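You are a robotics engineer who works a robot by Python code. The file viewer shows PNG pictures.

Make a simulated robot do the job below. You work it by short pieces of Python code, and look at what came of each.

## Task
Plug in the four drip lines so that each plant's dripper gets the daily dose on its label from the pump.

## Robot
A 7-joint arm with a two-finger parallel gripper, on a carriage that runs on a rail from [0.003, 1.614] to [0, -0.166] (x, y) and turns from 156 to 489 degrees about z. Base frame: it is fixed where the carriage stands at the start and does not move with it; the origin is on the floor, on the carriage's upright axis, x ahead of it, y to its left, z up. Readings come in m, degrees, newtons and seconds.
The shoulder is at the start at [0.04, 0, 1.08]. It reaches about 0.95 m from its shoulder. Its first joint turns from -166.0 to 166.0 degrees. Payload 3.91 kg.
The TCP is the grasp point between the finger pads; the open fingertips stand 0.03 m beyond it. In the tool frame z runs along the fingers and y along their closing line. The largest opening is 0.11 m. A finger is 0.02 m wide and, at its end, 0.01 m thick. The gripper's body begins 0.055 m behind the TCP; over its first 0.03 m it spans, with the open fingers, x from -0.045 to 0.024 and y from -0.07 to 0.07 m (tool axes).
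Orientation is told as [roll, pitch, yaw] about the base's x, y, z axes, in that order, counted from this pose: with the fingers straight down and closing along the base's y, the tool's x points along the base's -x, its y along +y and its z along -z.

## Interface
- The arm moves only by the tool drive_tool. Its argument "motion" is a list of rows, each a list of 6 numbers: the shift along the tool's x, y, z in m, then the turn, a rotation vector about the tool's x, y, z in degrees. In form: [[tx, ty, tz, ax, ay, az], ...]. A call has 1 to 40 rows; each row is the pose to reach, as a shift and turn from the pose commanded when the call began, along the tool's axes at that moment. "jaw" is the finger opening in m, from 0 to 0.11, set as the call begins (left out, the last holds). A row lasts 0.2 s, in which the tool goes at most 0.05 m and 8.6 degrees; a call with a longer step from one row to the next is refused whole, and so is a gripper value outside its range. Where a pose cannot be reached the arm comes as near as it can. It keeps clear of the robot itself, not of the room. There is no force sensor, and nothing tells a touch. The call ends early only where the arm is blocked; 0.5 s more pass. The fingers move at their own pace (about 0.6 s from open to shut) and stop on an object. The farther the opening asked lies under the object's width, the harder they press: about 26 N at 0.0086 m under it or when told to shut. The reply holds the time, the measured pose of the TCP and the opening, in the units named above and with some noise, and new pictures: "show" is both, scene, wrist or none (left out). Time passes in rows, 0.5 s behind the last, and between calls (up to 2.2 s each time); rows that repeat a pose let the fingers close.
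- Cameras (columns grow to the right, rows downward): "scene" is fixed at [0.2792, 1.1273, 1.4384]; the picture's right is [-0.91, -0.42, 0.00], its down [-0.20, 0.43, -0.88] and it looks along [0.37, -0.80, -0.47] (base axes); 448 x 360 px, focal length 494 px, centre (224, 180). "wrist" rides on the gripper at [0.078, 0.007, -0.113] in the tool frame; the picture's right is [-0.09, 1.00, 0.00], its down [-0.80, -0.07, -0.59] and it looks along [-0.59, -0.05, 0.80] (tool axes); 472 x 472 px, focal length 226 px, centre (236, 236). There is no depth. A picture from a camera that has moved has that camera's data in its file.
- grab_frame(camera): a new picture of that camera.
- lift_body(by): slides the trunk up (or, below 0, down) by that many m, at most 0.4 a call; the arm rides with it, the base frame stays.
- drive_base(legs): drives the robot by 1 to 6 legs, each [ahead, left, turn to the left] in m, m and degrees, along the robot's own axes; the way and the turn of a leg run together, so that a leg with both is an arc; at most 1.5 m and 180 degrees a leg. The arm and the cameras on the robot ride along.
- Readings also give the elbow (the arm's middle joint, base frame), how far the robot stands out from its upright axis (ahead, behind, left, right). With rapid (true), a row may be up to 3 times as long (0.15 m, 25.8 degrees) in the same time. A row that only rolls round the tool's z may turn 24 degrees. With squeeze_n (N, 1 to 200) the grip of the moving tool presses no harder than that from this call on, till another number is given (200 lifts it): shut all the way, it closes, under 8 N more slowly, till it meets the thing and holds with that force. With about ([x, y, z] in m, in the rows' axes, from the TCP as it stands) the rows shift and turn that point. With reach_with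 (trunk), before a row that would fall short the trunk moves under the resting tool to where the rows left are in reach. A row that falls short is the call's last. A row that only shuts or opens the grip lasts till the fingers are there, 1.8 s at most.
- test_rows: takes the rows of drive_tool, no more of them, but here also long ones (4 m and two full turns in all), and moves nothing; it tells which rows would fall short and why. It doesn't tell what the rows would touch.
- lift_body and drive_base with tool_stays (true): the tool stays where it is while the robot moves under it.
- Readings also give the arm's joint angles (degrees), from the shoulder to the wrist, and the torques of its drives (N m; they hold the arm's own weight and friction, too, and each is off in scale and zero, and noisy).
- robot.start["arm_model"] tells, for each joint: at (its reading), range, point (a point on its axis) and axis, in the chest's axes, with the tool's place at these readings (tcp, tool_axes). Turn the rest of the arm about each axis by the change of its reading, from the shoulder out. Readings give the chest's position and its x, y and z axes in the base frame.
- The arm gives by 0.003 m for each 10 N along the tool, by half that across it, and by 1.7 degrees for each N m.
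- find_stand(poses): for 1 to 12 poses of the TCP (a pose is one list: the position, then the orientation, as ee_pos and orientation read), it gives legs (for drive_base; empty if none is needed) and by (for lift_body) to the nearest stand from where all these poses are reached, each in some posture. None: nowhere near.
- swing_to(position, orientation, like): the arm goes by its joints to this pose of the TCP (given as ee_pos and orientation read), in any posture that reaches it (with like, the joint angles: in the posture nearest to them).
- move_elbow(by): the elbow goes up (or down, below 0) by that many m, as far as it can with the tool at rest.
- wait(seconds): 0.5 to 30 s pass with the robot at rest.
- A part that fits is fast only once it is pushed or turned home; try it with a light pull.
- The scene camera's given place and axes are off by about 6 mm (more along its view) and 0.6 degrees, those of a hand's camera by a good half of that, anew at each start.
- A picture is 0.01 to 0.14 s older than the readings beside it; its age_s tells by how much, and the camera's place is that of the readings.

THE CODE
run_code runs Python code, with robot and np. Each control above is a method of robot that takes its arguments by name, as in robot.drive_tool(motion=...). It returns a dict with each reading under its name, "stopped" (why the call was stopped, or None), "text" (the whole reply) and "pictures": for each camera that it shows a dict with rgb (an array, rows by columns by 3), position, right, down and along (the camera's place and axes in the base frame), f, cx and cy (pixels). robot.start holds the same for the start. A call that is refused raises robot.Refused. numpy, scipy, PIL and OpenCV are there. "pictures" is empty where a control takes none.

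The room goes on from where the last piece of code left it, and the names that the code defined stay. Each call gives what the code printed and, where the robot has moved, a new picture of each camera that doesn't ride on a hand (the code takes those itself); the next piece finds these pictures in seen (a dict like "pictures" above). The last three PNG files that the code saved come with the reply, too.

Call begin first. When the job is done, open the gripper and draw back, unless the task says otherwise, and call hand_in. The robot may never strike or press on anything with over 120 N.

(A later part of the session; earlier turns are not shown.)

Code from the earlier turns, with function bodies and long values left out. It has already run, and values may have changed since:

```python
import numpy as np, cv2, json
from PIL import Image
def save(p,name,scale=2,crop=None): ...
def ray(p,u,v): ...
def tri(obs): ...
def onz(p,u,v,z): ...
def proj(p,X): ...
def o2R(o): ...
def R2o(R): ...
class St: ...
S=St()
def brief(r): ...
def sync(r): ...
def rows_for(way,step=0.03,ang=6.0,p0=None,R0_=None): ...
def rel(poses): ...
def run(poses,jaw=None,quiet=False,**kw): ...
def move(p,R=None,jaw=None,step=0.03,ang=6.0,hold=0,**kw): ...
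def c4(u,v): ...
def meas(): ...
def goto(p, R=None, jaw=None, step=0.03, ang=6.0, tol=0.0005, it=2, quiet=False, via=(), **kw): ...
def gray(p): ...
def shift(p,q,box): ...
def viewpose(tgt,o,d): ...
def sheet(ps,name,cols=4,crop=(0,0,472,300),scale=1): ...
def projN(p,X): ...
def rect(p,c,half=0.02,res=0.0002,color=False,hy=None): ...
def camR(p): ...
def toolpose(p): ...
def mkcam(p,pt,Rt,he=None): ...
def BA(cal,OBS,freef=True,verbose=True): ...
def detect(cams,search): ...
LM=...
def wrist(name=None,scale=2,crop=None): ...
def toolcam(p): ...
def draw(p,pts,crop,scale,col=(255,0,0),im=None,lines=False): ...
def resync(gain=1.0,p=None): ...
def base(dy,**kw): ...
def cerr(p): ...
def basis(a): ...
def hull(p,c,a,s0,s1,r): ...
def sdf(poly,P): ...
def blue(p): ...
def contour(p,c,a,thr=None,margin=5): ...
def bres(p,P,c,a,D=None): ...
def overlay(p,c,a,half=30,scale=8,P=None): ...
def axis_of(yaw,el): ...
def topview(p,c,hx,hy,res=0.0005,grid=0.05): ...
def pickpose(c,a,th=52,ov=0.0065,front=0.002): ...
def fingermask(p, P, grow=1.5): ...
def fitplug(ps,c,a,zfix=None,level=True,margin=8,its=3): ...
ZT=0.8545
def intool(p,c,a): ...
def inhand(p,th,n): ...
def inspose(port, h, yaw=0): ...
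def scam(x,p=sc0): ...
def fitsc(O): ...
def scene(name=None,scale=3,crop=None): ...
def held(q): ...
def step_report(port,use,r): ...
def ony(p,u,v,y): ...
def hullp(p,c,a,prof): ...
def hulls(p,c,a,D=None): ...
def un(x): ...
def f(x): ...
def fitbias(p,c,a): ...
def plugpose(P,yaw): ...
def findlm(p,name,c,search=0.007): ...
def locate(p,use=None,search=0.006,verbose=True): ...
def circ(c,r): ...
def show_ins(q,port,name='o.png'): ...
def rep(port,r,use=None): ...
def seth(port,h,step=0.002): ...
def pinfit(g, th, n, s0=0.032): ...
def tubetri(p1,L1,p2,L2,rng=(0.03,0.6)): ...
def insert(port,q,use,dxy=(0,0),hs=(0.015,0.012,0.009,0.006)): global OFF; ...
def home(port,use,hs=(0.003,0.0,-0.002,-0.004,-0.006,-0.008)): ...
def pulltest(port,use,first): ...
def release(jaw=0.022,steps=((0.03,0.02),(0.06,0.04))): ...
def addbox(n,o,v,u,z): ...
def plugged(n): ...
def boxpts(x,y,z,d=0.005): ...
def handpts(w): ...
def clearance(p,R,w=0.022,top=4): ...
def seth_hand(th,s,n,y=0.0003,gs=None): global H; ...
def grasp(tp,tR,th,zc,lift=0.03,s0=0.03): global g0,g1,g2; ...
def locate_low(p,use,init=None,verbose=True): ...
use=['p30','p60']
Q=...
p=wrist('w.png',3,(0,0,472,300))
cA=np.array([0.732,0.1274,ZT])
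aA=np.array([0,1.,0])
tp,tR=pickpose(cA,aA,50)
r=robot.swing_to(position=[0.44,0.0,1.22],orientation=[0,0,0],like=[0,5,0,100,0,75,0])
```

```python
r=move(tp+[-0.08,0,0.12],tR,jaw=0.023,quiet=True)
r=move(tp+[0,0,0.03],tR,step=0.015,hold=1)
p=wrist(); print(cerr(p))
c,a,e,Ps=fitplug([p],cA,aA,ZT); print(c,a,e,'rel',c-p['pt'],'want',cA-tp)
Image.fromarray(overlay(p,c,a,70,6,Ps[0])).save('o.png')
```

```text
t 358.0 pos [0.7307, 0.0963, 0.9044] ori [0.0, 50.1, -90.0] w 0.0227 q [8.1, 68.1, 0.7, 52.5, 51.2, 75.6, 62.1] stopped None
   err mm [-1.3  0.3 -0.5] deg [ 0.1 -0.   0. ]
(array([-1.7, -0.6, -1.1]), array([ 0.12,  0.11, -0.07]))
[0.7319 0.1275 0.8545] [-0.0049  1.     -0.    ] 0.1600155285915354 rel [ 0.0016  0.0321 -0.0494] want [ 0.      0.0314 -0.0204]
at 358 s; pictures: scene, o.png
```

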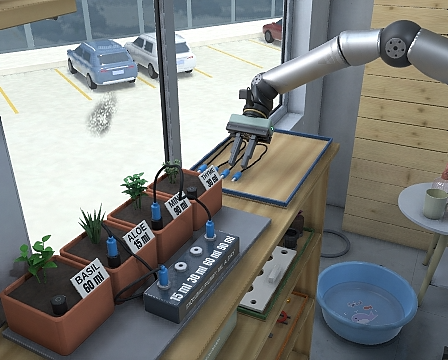

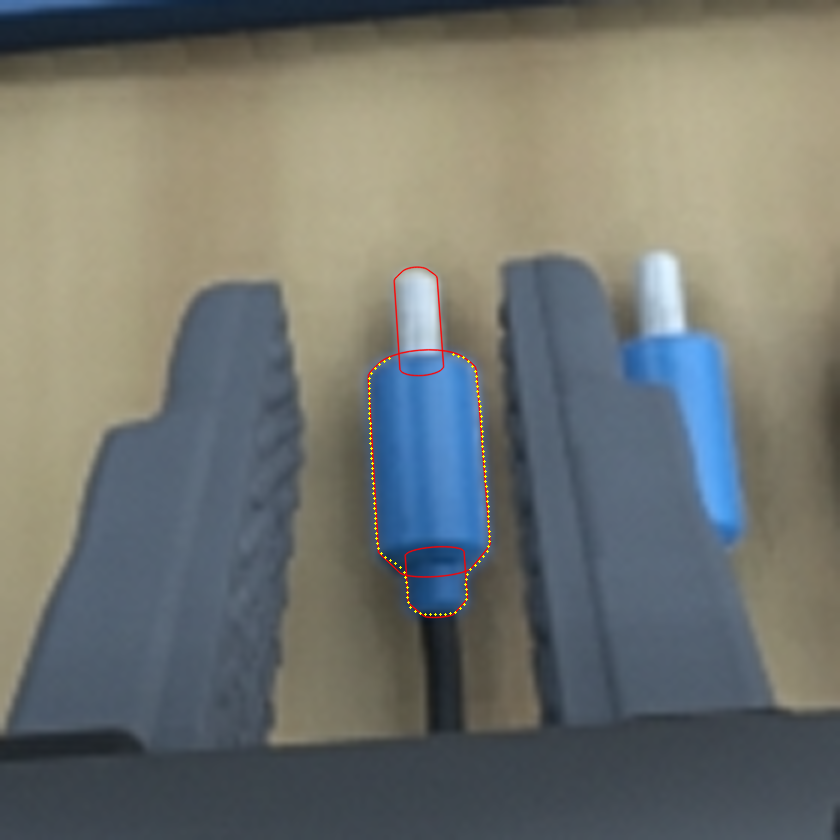

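```python
grasp(tp+[0.0012,0.0,0.0005],tR,50,ZT,s0=0.032)
```

```text
tq [0.32, -27.27, 1.15, -7.38]
z err [-0.7 -0.7  0.3 -1.1] tq [0.48, -26.87, 1.09, -7.74] None
width 0.0135
n 0.021115258177428705
pin fit s,y mm [33.1629  0.6898] bias px -0.6 res 0.13
at 362 s; pictures: scene, o.png
```

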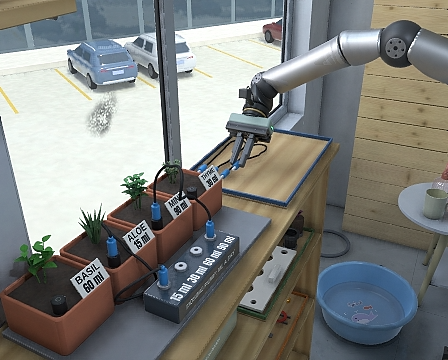

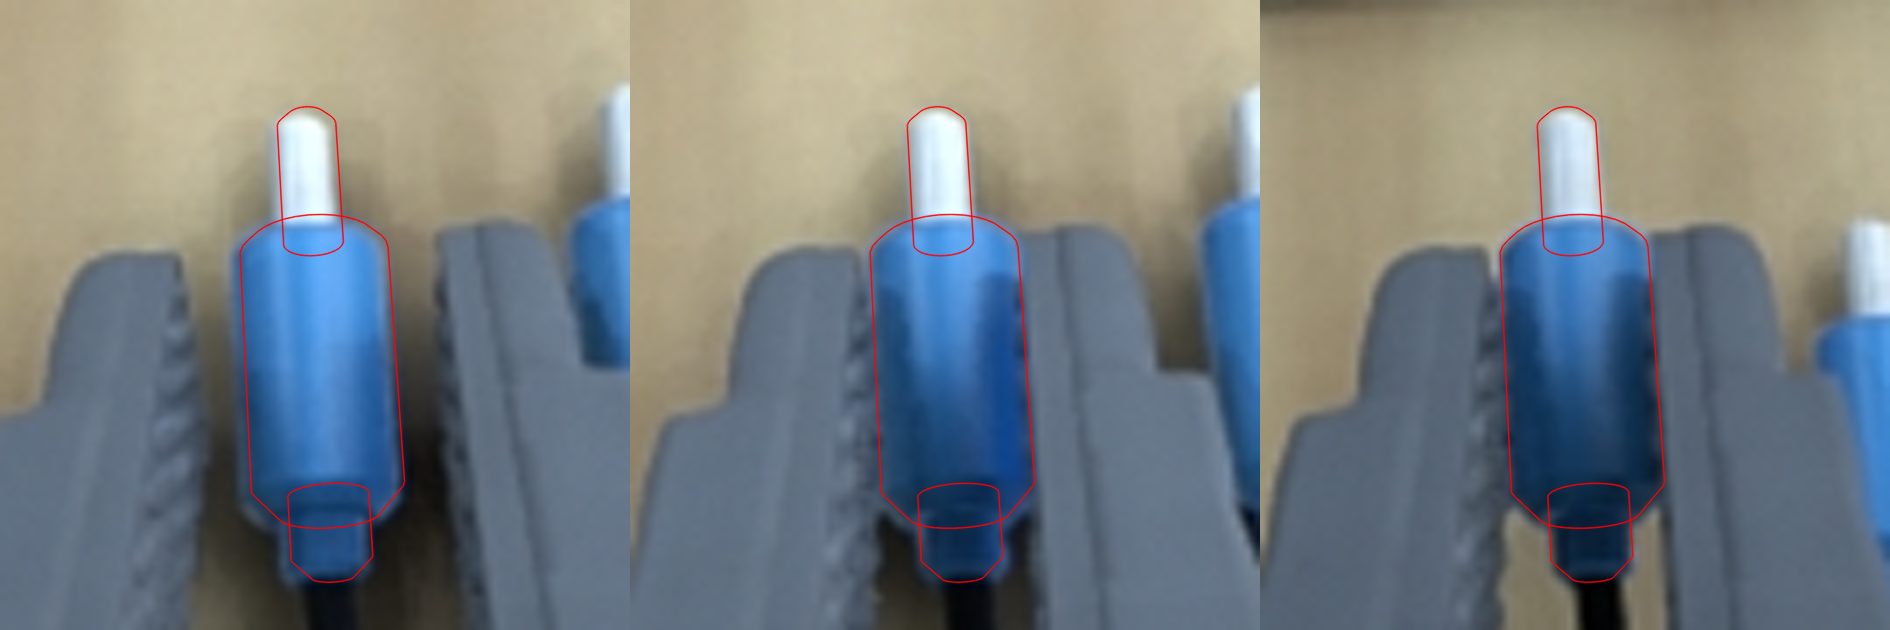

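```python
seth_hand(50,0.0326,0.0211,0.0001)
r=move([0.63,0.10,0.94],step=0.012,quiet=True); Ss=[scene()]
r=move(*plugpose([0.58,0.20,0.98],0),step=0.012,ang=4,hold=2); Ss.append(scene())
r=move(*plugpose([0.53,0.30,0.98],0),step=0.01,ang=4,hold=2); Ss.append(scene())
sheet(Ss,'s.png',3,(150,60,370,290),2.9); p=wrist('w.png',3,(0,0,472,300))
```

```text
t 371.1 pos [0.5584, 0.1992, 1.0123] ori [-0.1, -40.4, -0.2] w 0.0135 q [-58.7, 25.4, -41.3, 120.4, -10.7, 3.0, 37.2] stopped None
   err mm [-0.5 -0.7 -0.3] deg [-0.08 -0.4  -0.26]
t 374.0 pos [0.5079, 0.3012, 1.0134] ori [-0.1, -40.4, -0.2] w 0.0135 q [-81.7, 31.2, -52.9, 118.4, -5.7, 9.3, 46.7] stopped None
   err mm [-1.   1.3  0.8] deg [-0.08 -0.4  -0.26]
at 375 s; pictures: scene, o.png, s.png, w.png
```

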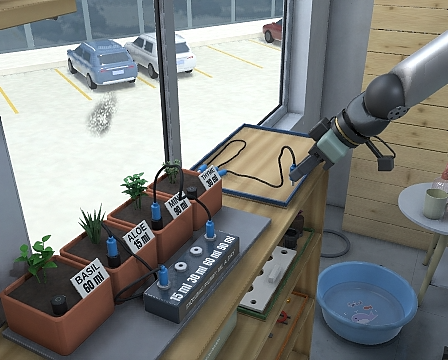

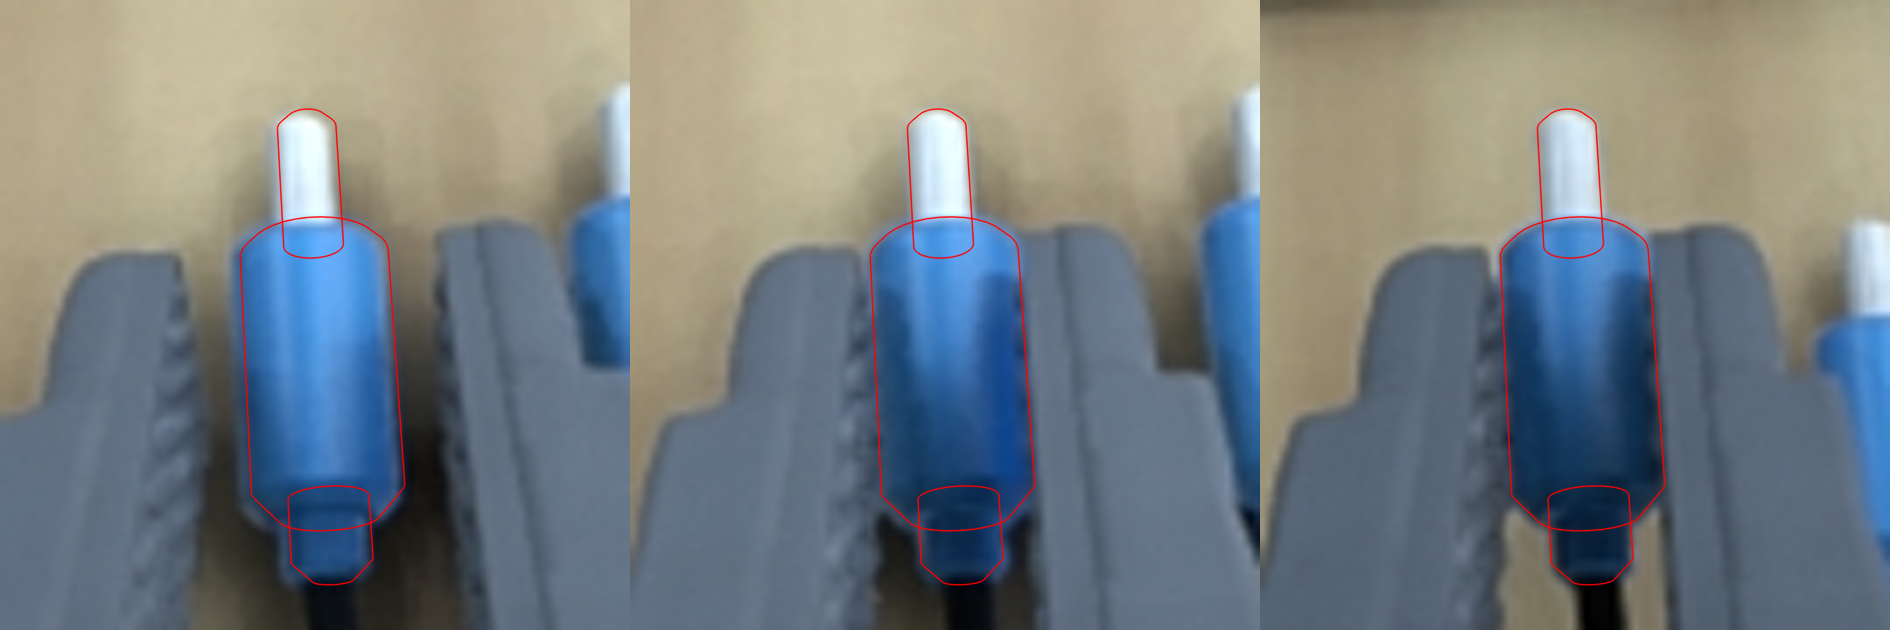

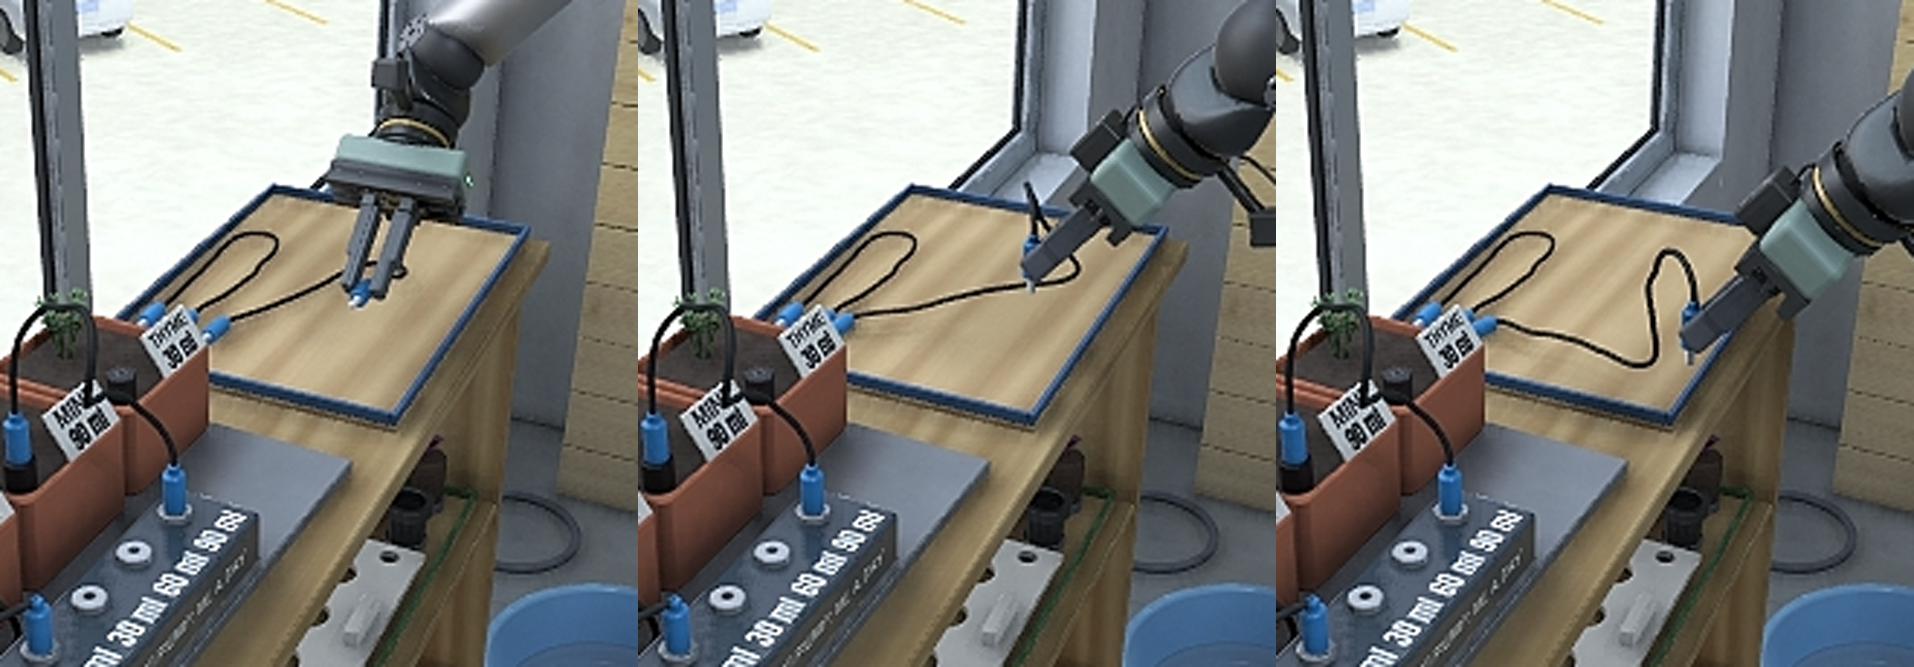

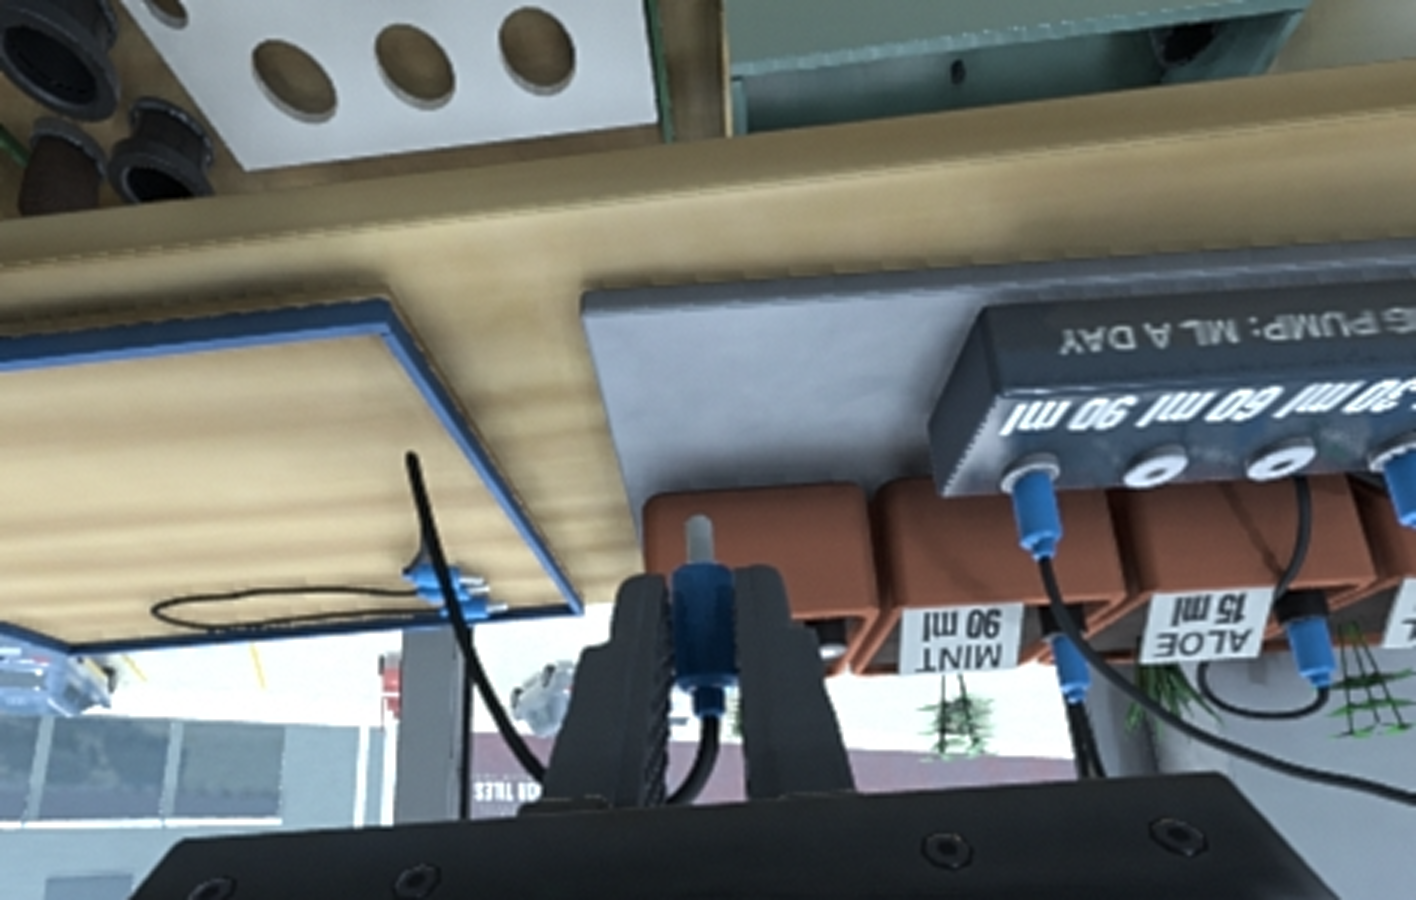

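```python
base(0.17,tool_stays=True)
Ss=[]
for P in ([0.46,0.31,0.97],[0.41,0.30,0.96]):
    r=move(*plugpose(P,-15),step=0.008,ang=3,hold=2); Ss.append(scene())
sheet(Ss,'s.png',2,(170,80,420,300),3.7); p=wrist('w.png',3,(0,0,472,300))
```

```text
t 378.5 pos [0.5086, 0.3006, 1.0132] ori [0.0, -40.2, 0.2] w 0.0135 q [-61.2, 17.3, -49.3, 133.1, -15.4, -3.5, 34.6] stopped None
[0.0043, 0.1914, 1.1] [0.0004, 0.1915, 1.0794]
t 380.8 pos [0.4408, 0.3158, 1.0034] ori [0.2, -40.1, -15.3] w 0.0135 q [-96.3, 27.9, -76.7, 140.0, 0.3, 2.3, 44.9] stopped None
   err mm [1.2 0.4 0.8] deg [ 0.12 -0.14 -0.17]
t 382.4 pos [0.3985, 0.309, 0.9951] ori [-0.3, -39.8, -14.9] w 0.0135 q [-106.4, 28.3, -83.7, 146.6, 1.5, 0.6, 45.7] stopped None
   err mm [8.9 3.6 2.5] deg [-0.17  0.25 -0.09]
at 383 s; pictures: scene, s.png, w.png
```

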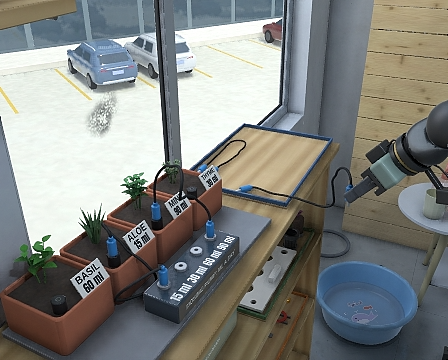

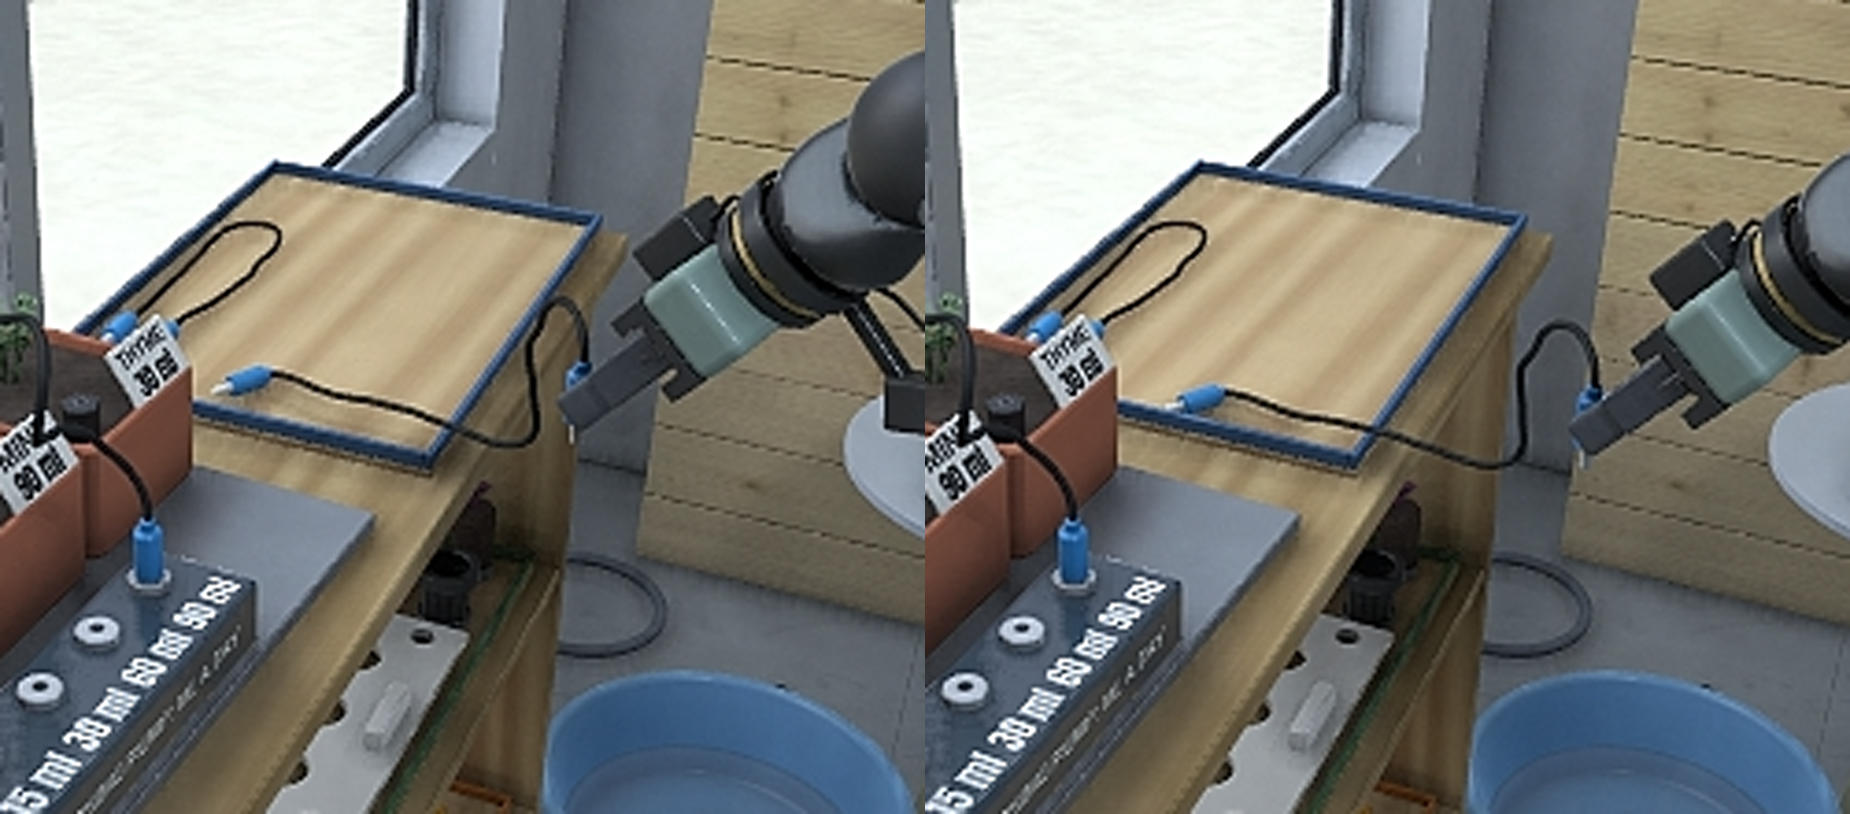

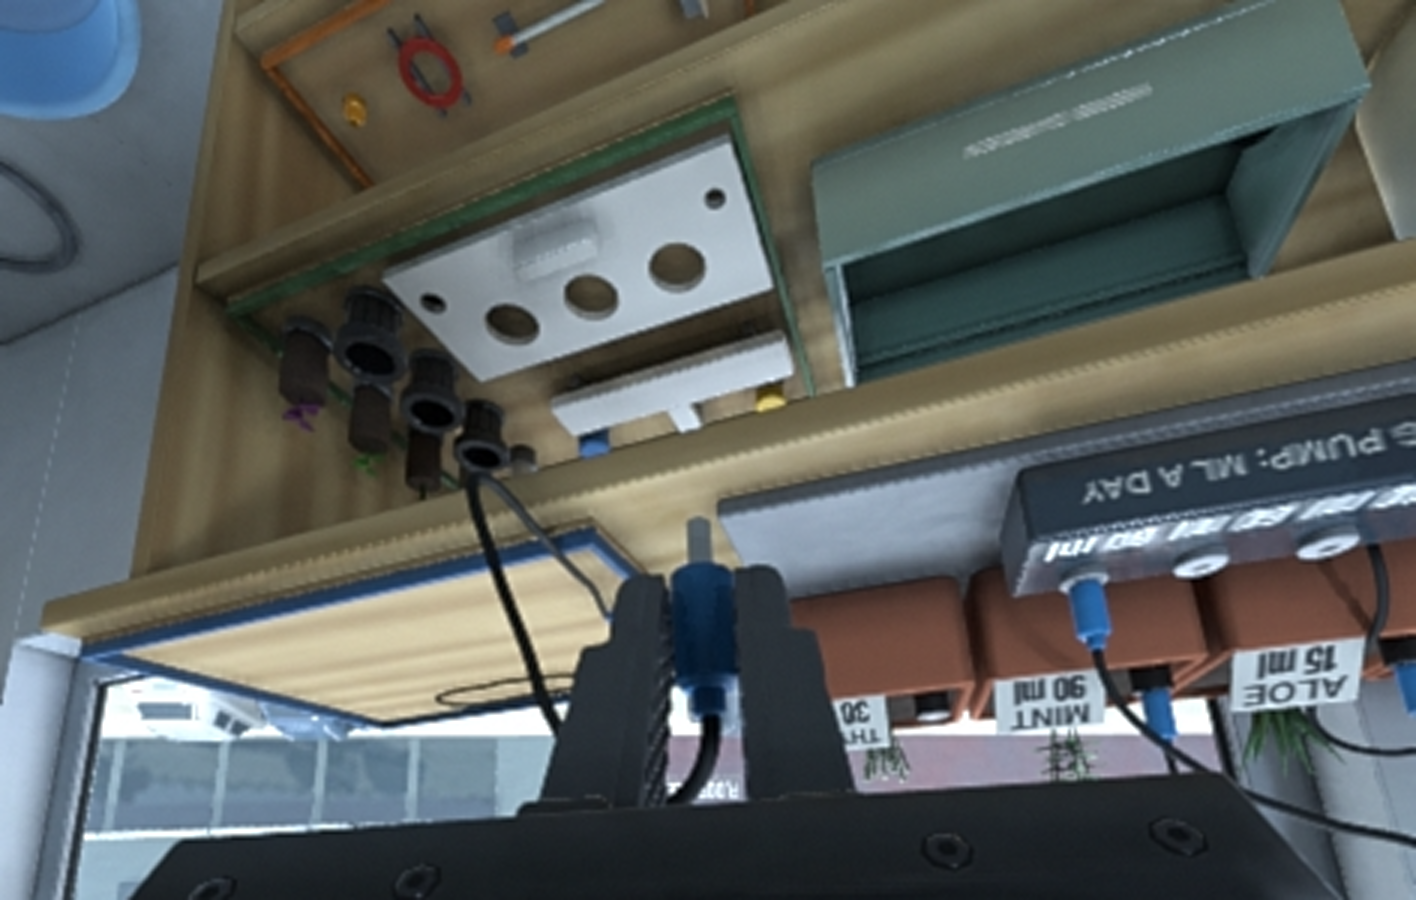

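```python
Ss=[];Ws=[]
for P in ([0.50,0.40,0.98],[0.58,0.48,0.96],[0.625,0.485,0.95]):
    r=move(*plugpose(P,-5),step=0.008,ang=3,hold=2); Ss.append(scene()); Ws.append(wrist())
sheet(Ss,'s.png',3,(110,100,340,330),2.8); sheet(Ws,'w.png',3,(0,0,472,300),1.35)
q=locate(Ws[-1]); print(cerr(q))
```

```text
t 386.6 pos [0.4877, 0.4035, 1.0146] ori [-0.3, -39.7, -5.0] w 0.0135 q [-87.0, 28.4, -62.5, 126.8, 0.2, 7.2, 41.0] stopped None
   err mm [8.7 1.8 2. ] deg [-0.2   0.32 -0.19]
t 390.1 pos [0.5681, 0.486, 0.9947] ori [-0.3, -39.7, -5.0] w 0.0135 q [-72.1, 40.1, -48.0, 105.9, 4.9, 14.6, 41.4] stopped None
   err mm [9.1 4.3 2.1] deg [-0.2   0.32 -0.19]
t 391.8 pos [0.6118, 0.4886, 0.9832] ori [-0.3, -39.7, -5.0] w 0.0135 q [-64.3, 43.9, -43.2, 98.0, 5.9, 16.3, 39.2] stopped None
   err mm [7.8 1.9 0.6] deg [-0.2   0.32 -0.19]
loc [('p60', 0.99, [-0.04, -0.05]), ('p30', 1.0, [0.03, 0.05])] shift [-0.2 -0.5  0.9] [ 0.02 -0.   -0.02]
(array([8.4, 3. , 1.5]), array([-0.12,  0.34, -0.28]))
at 392 s; pictures: scene, s.png, w.png
```

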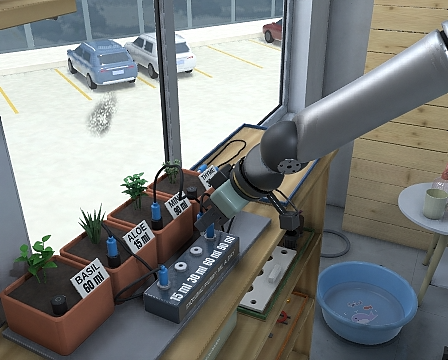

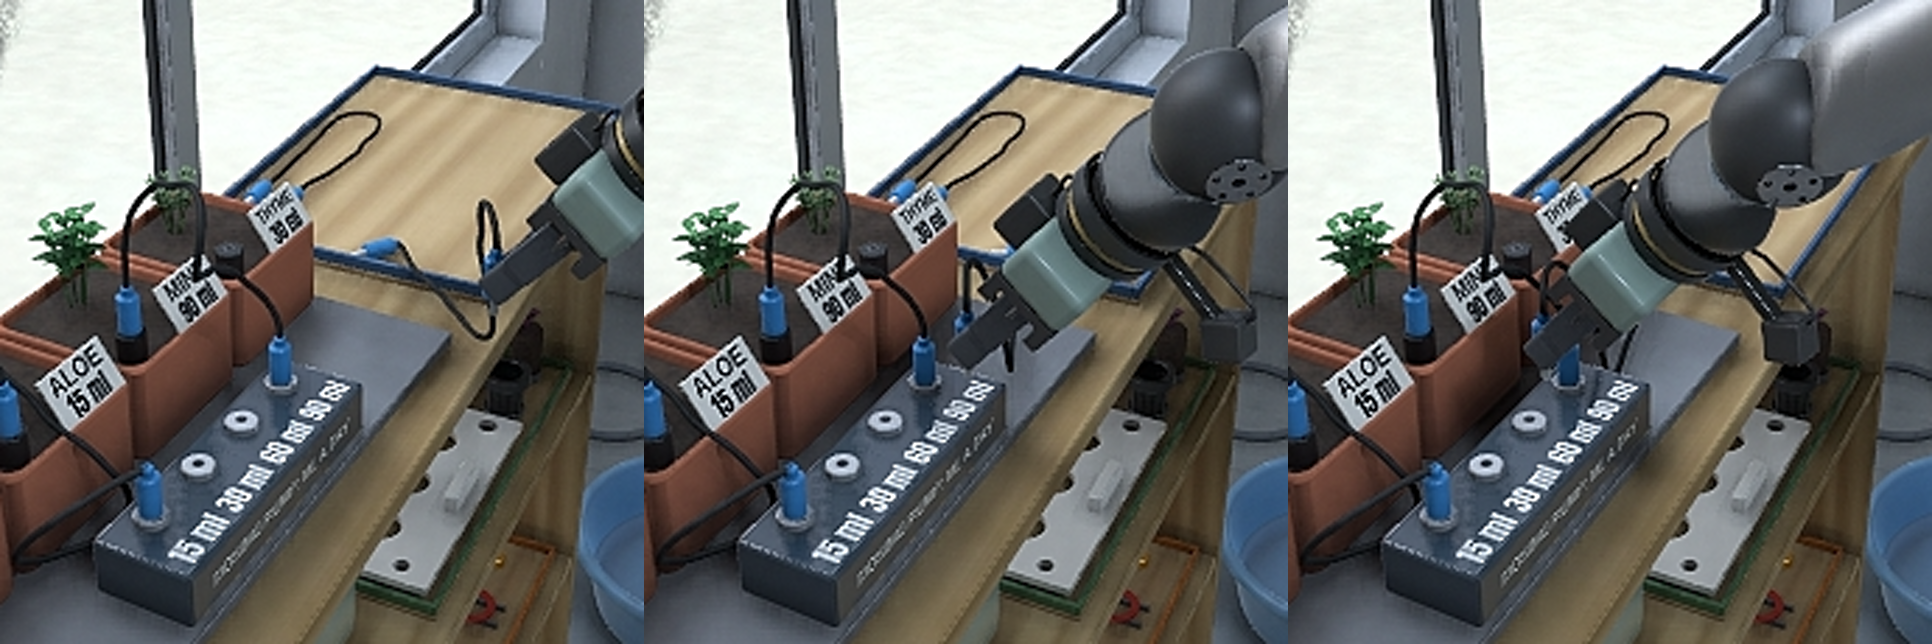

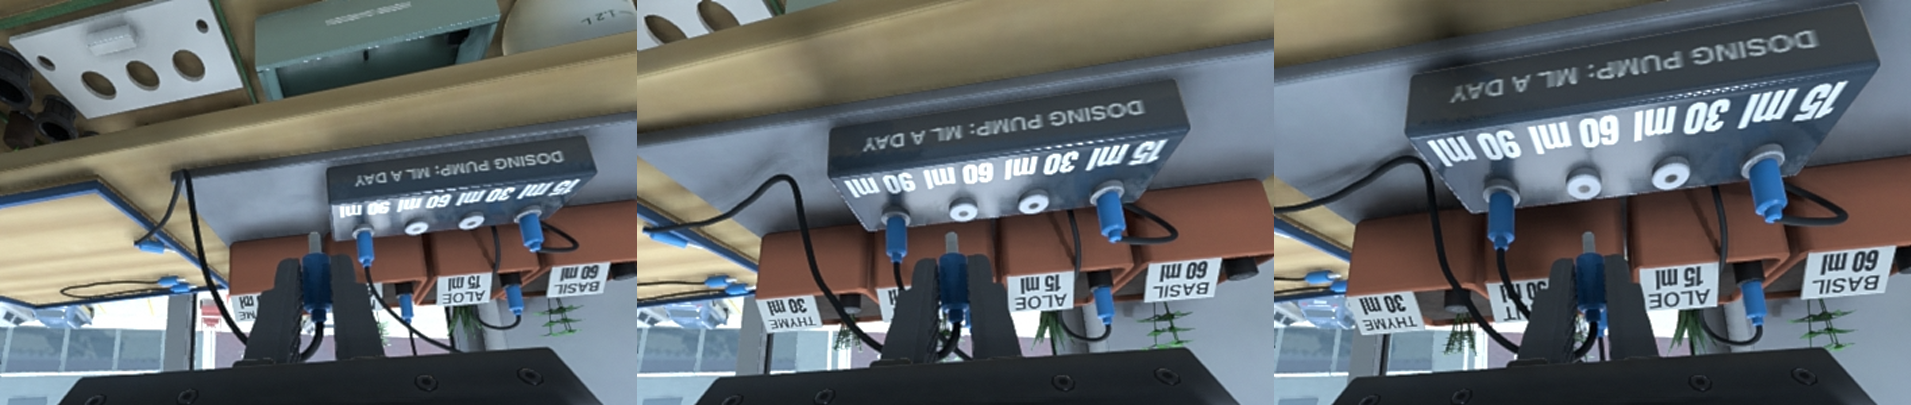

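```python
S.p=q['pt'].copy(); S.R=q['Rt'].copy()
tp,tR=inspose('p60',0.0,-3); print(clearance(tp,tR,0.024))
r=move(*inspose('p60',0.04,-3),step=0.005,hold=2,quiet=True)
p=wrist(); q=locate(p); print(cerr(q)); w_a=p
c,a=held(q); d=LM['p60']-c; print(d); d[2]+=0.022
r=move(S.p+d,step=0.005,hold=2); print(r['joint torques'])
p=wrist(); q=locate(p); print(cerr(q)); show_ins(q,'p60')
sheet([w_a,p],'w.png',2,(0,0,472,300),2)
```

```text
[(8.8, 'finger', 'pump'), (16.6, 'finger', 'p90 plug'), (50.8, 'finger', 'mat'), (58.2, 'finger', 'mint pot')]
loc [('p60', 0.99, [0.0, -0.1]), ('p30', 1.0, [-0.0, 0.1])] shift [0.6 0.2 0.2] [ 0.05 -0.01 -0.04]
(array([ 0.9, -0.3,  0. ]), array([-0.01,  0.1 ,  0.17]))
[-0.0008  0.0002 -0.04  ]
t 394.8 pos [0.6272, 0.4845, 0.9528] ori [0.0, -40.0, -2.7] w 0.0135 q [-59.4, 46.3, -38.6, 97.3, 6.1, 11.5, 36.6] stopped None
   err mm [ 0.8 -1.6 -0.4] deg [0.  0.  0.3]
[0.47, -20.55, -5.18, -6.45, -0.27, -0.55, -0.02]
loc [('p60', 0.94, [0.02, 0.06]), ('p30', 1.0, [-0.01, -0.06])] shift [0.3 1.1 0.2] [-0.02 -0.    0.02]
(array([ 0.3, -0.6, -0. ]), array([ 0.02, -0.05,  0.11]))
front face - port mm [-0.5 -0.3 22. ] axis [ 0.0008  0.0004 -1.    ]
at 395 s; pictures: scene, o.png, w.png
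```

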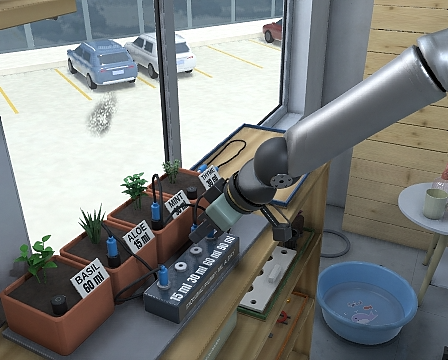

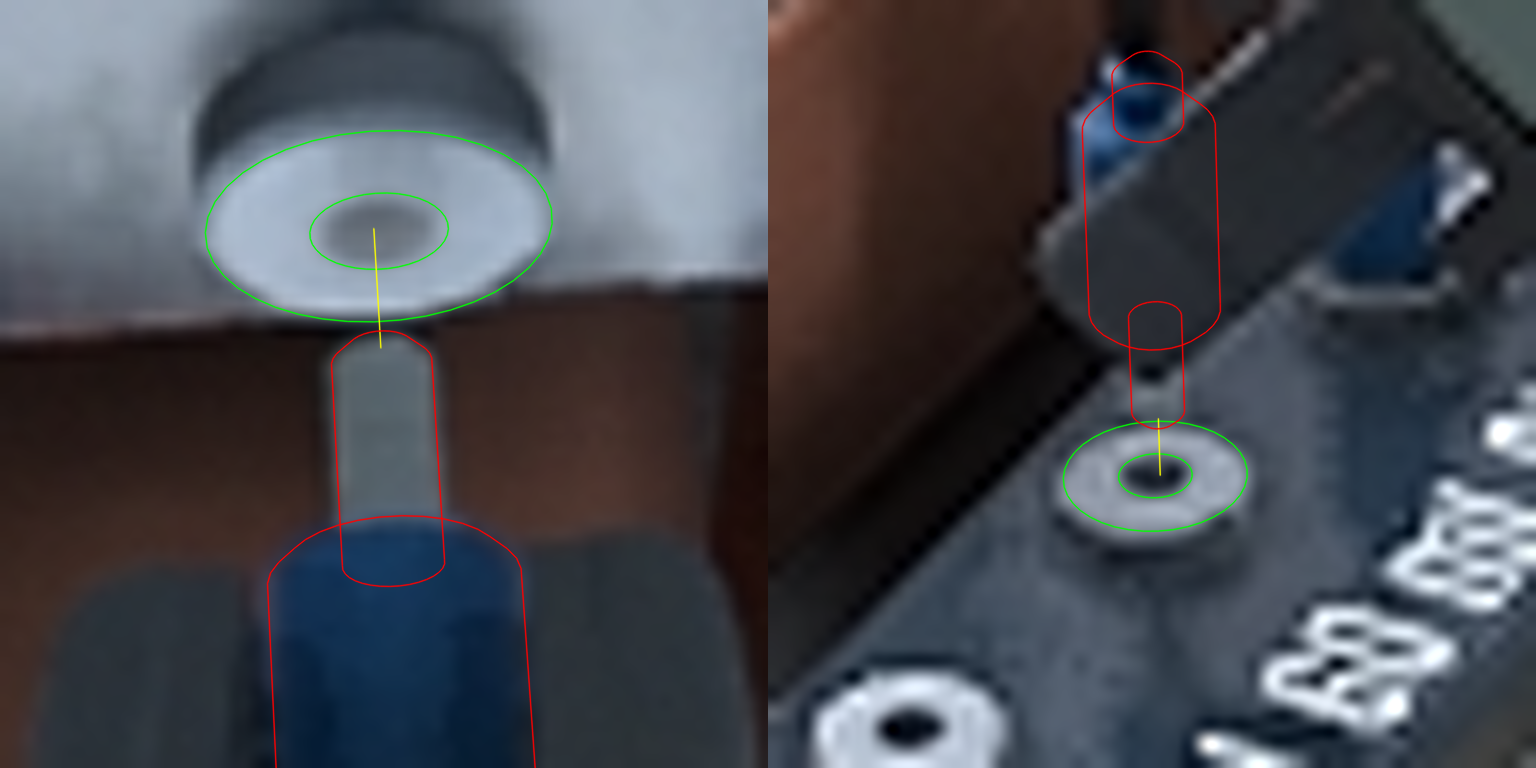

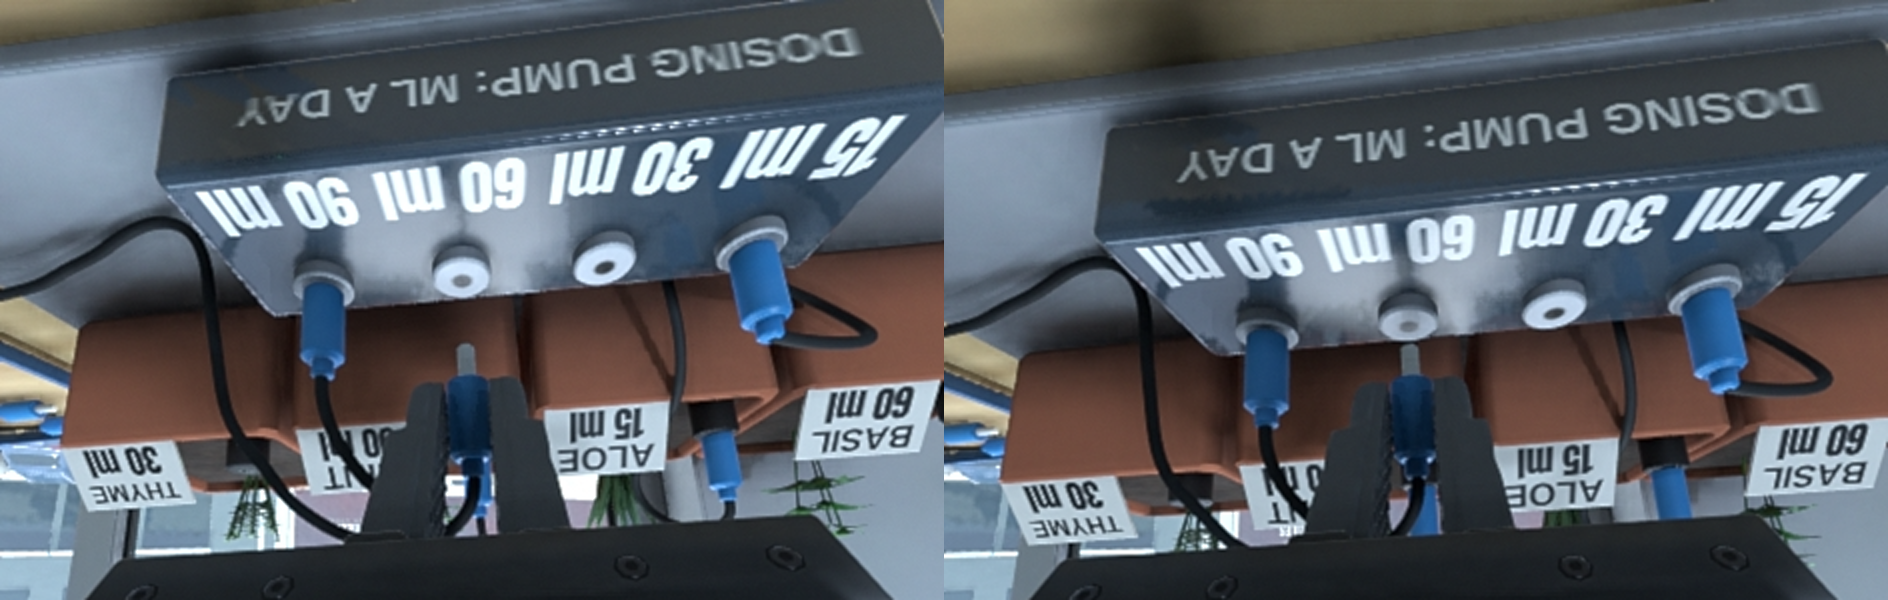

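```python
use=['p30']
Q,ok=insert('p60',q,use,dxy=(-0.0003,0))
if ok: Q+=home('p60',use)
sheet(Q,'g.png',5,(195,140,275,240),4.7)
```

```text
cmd h 15.0 | face-port [ 0.7  1.1 15.5] lag 0.5 lm 1 tq [0.56, -20.82, -5.04, -6.3] 0.0135 None
cmd h 12.0 | face-port [-1.6  0.5 13.1] lag 1.1 lm 1 tq [-0.22, -19.79, -5.46, -6.13] 0.0135 None
cmd h 9.0 | face-port [ 0.2 -0.  10.4] lag 1.4 lm 1 tq [0.2, -19.04, -3.78, -6.49] 0.0135 None
cmd h 6.0 | face-port [ 0.2 -0.1  7.7] lag 1.7 lm 1 tq [0.22, -19.07, -3.86, -5.59] 0.0135 None
cmd h 3.0 | face-port [0.7 0.  5.1] lag 2.1 lm 1 tq [-0.67, -17.67, -3.76, -3.83] 0.0135 None
cmd h 0.0 | face-port [-0.8 -0.4  4.2] lag 4.2 lm 1 tq [-0.27, -15.29, -2.63, -3.53] 0.0135 None
cmd h -2.0 | face-port [-0.1 -0.2  1.2] lag 3.2 lm 1 tq [-0.06, -15.79, -2.35, -3.96] 0.0135 None
cmd h -4.0 | face-port [-0.3 -0.2 -0.2] lag 3.8 lm 1 tq [0.25, -16.14, -2.68, -3.8] 0.0135 None
cmd h -6.0 | face-port [-0.2 -0.2 -0.5] lag 5.5 lm 1 tq [-0.18, -15.3, -2.13, -3.51] 0.0135 None
cmd h -8.0 | face-port [-0.3 -0.1 -0.6] lag 7.4 lm 1 tq [-0.63, -13.53, -0.81, -2.44] 0.0135 None
at 402 s; pictures: scene, g.png
```

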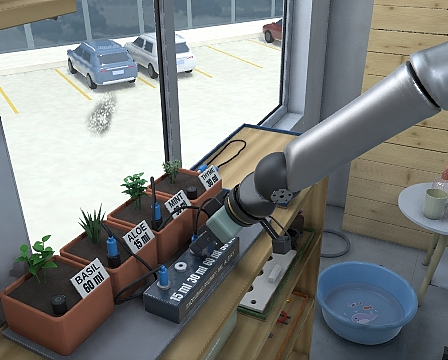

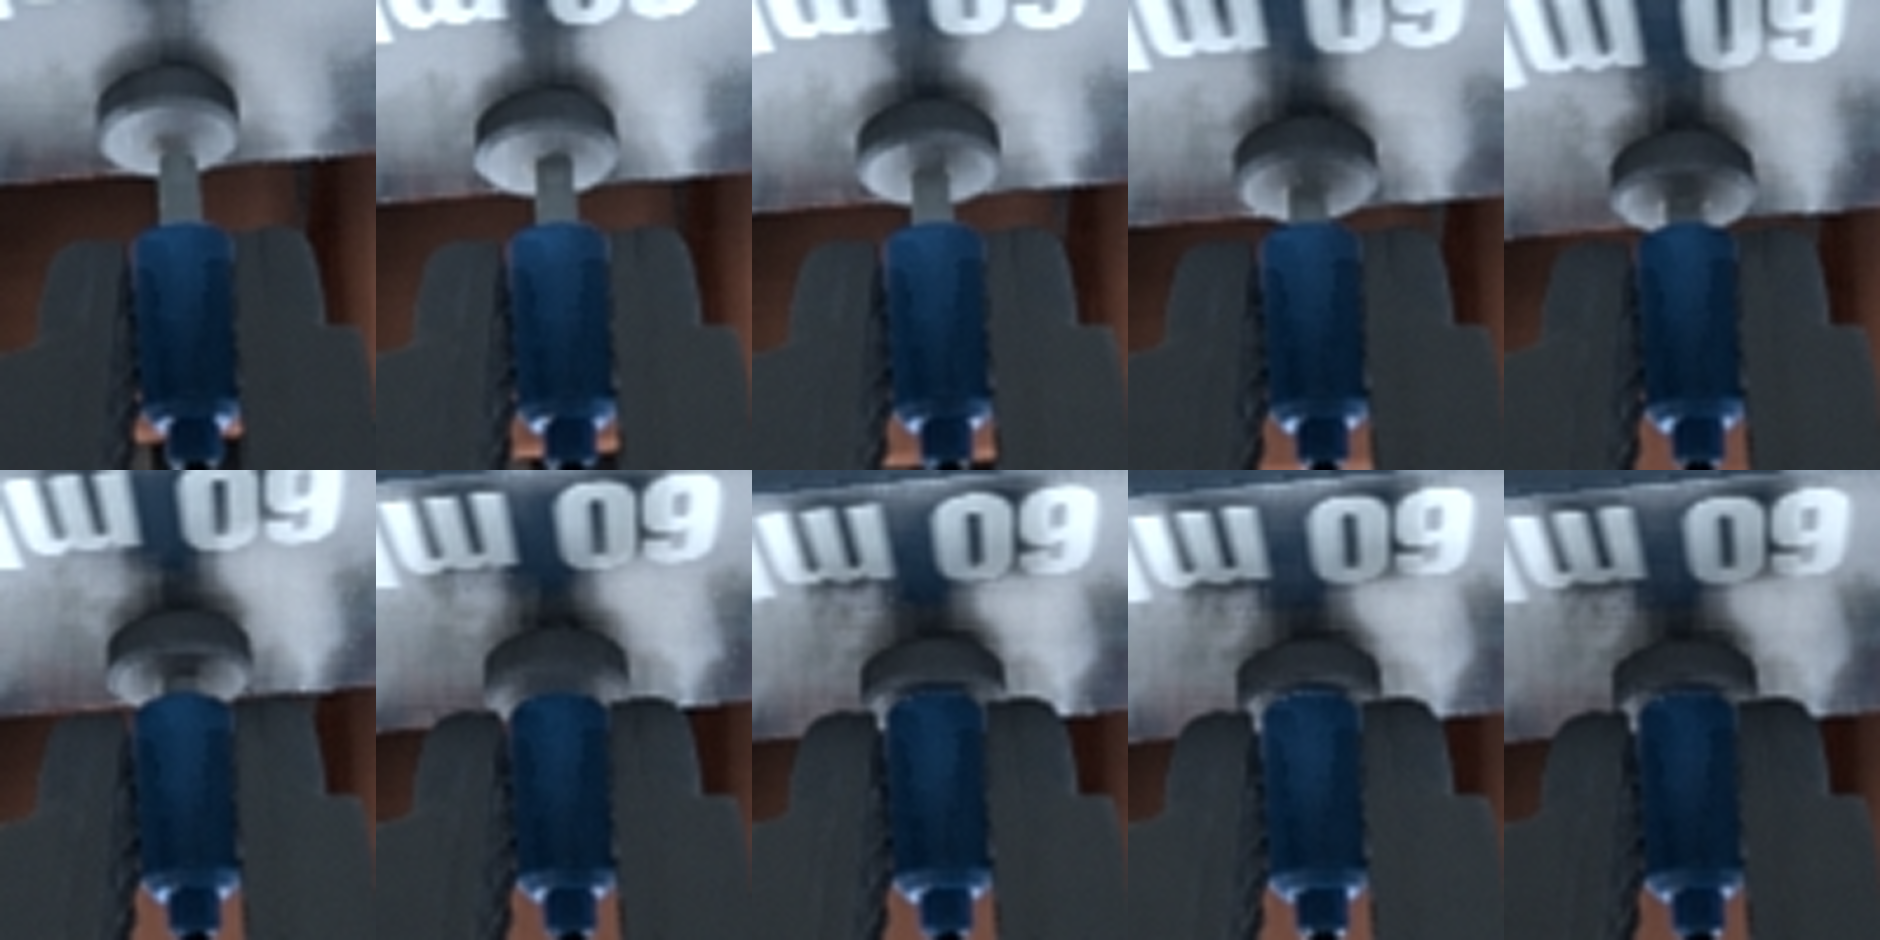

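```python
pulltest('p60',use,Q[-1]); release(0.024,((0.035,0.015),(0.06,0.07))); plugged('p60')
r=move([0.53,0.36,1.08],o2R([0,-20,0]),jaw=0.11,step=0.02,quiet=True)
r=move([0.61,0.22,1.08],o2R([0,0,0]),step=0.02,hold=1)
b1=wrist('w.png',3,(0,0,472,300))
Image.fromarray(topview(b1,[0.68,0.25,ZT],0.16,0.25,res=0.0005)).save('top.png')
```

```text
cmd h 2.5 | face-port [-0.6 -0.3  0.6] lag -1.9 lm 1 tq [0.58, -25.33, -7.87, -9.16] 0.0135 None
cmd h -6.0 | face-port [ 0.5 -0.  -0.2] lag 5.8 lm 1 tq [0.06, -15.84, -3.27, -4.82] 0.0135 None
cmd h -0.5 | face-port [-0.4 -0.2 -0.1] lag 0.4 lm 1 tq [-0.79, -20.51, -4.04, -7.18] 0.0135 None
t 416.1 pos [0.6116, 0.2207, 1.0807] ori [0.0, -0.4, 0.3] w 0.1101 q [-23.6, 33.8, -33.3, 82.3, 19.1, 69.3, -11.1] stopped None
   err mm [1.6 0.7 0.7] deg [ 0.  -0.4  0.3]
at 416 s; pictures: scene, g.png, w.png, top.png
```

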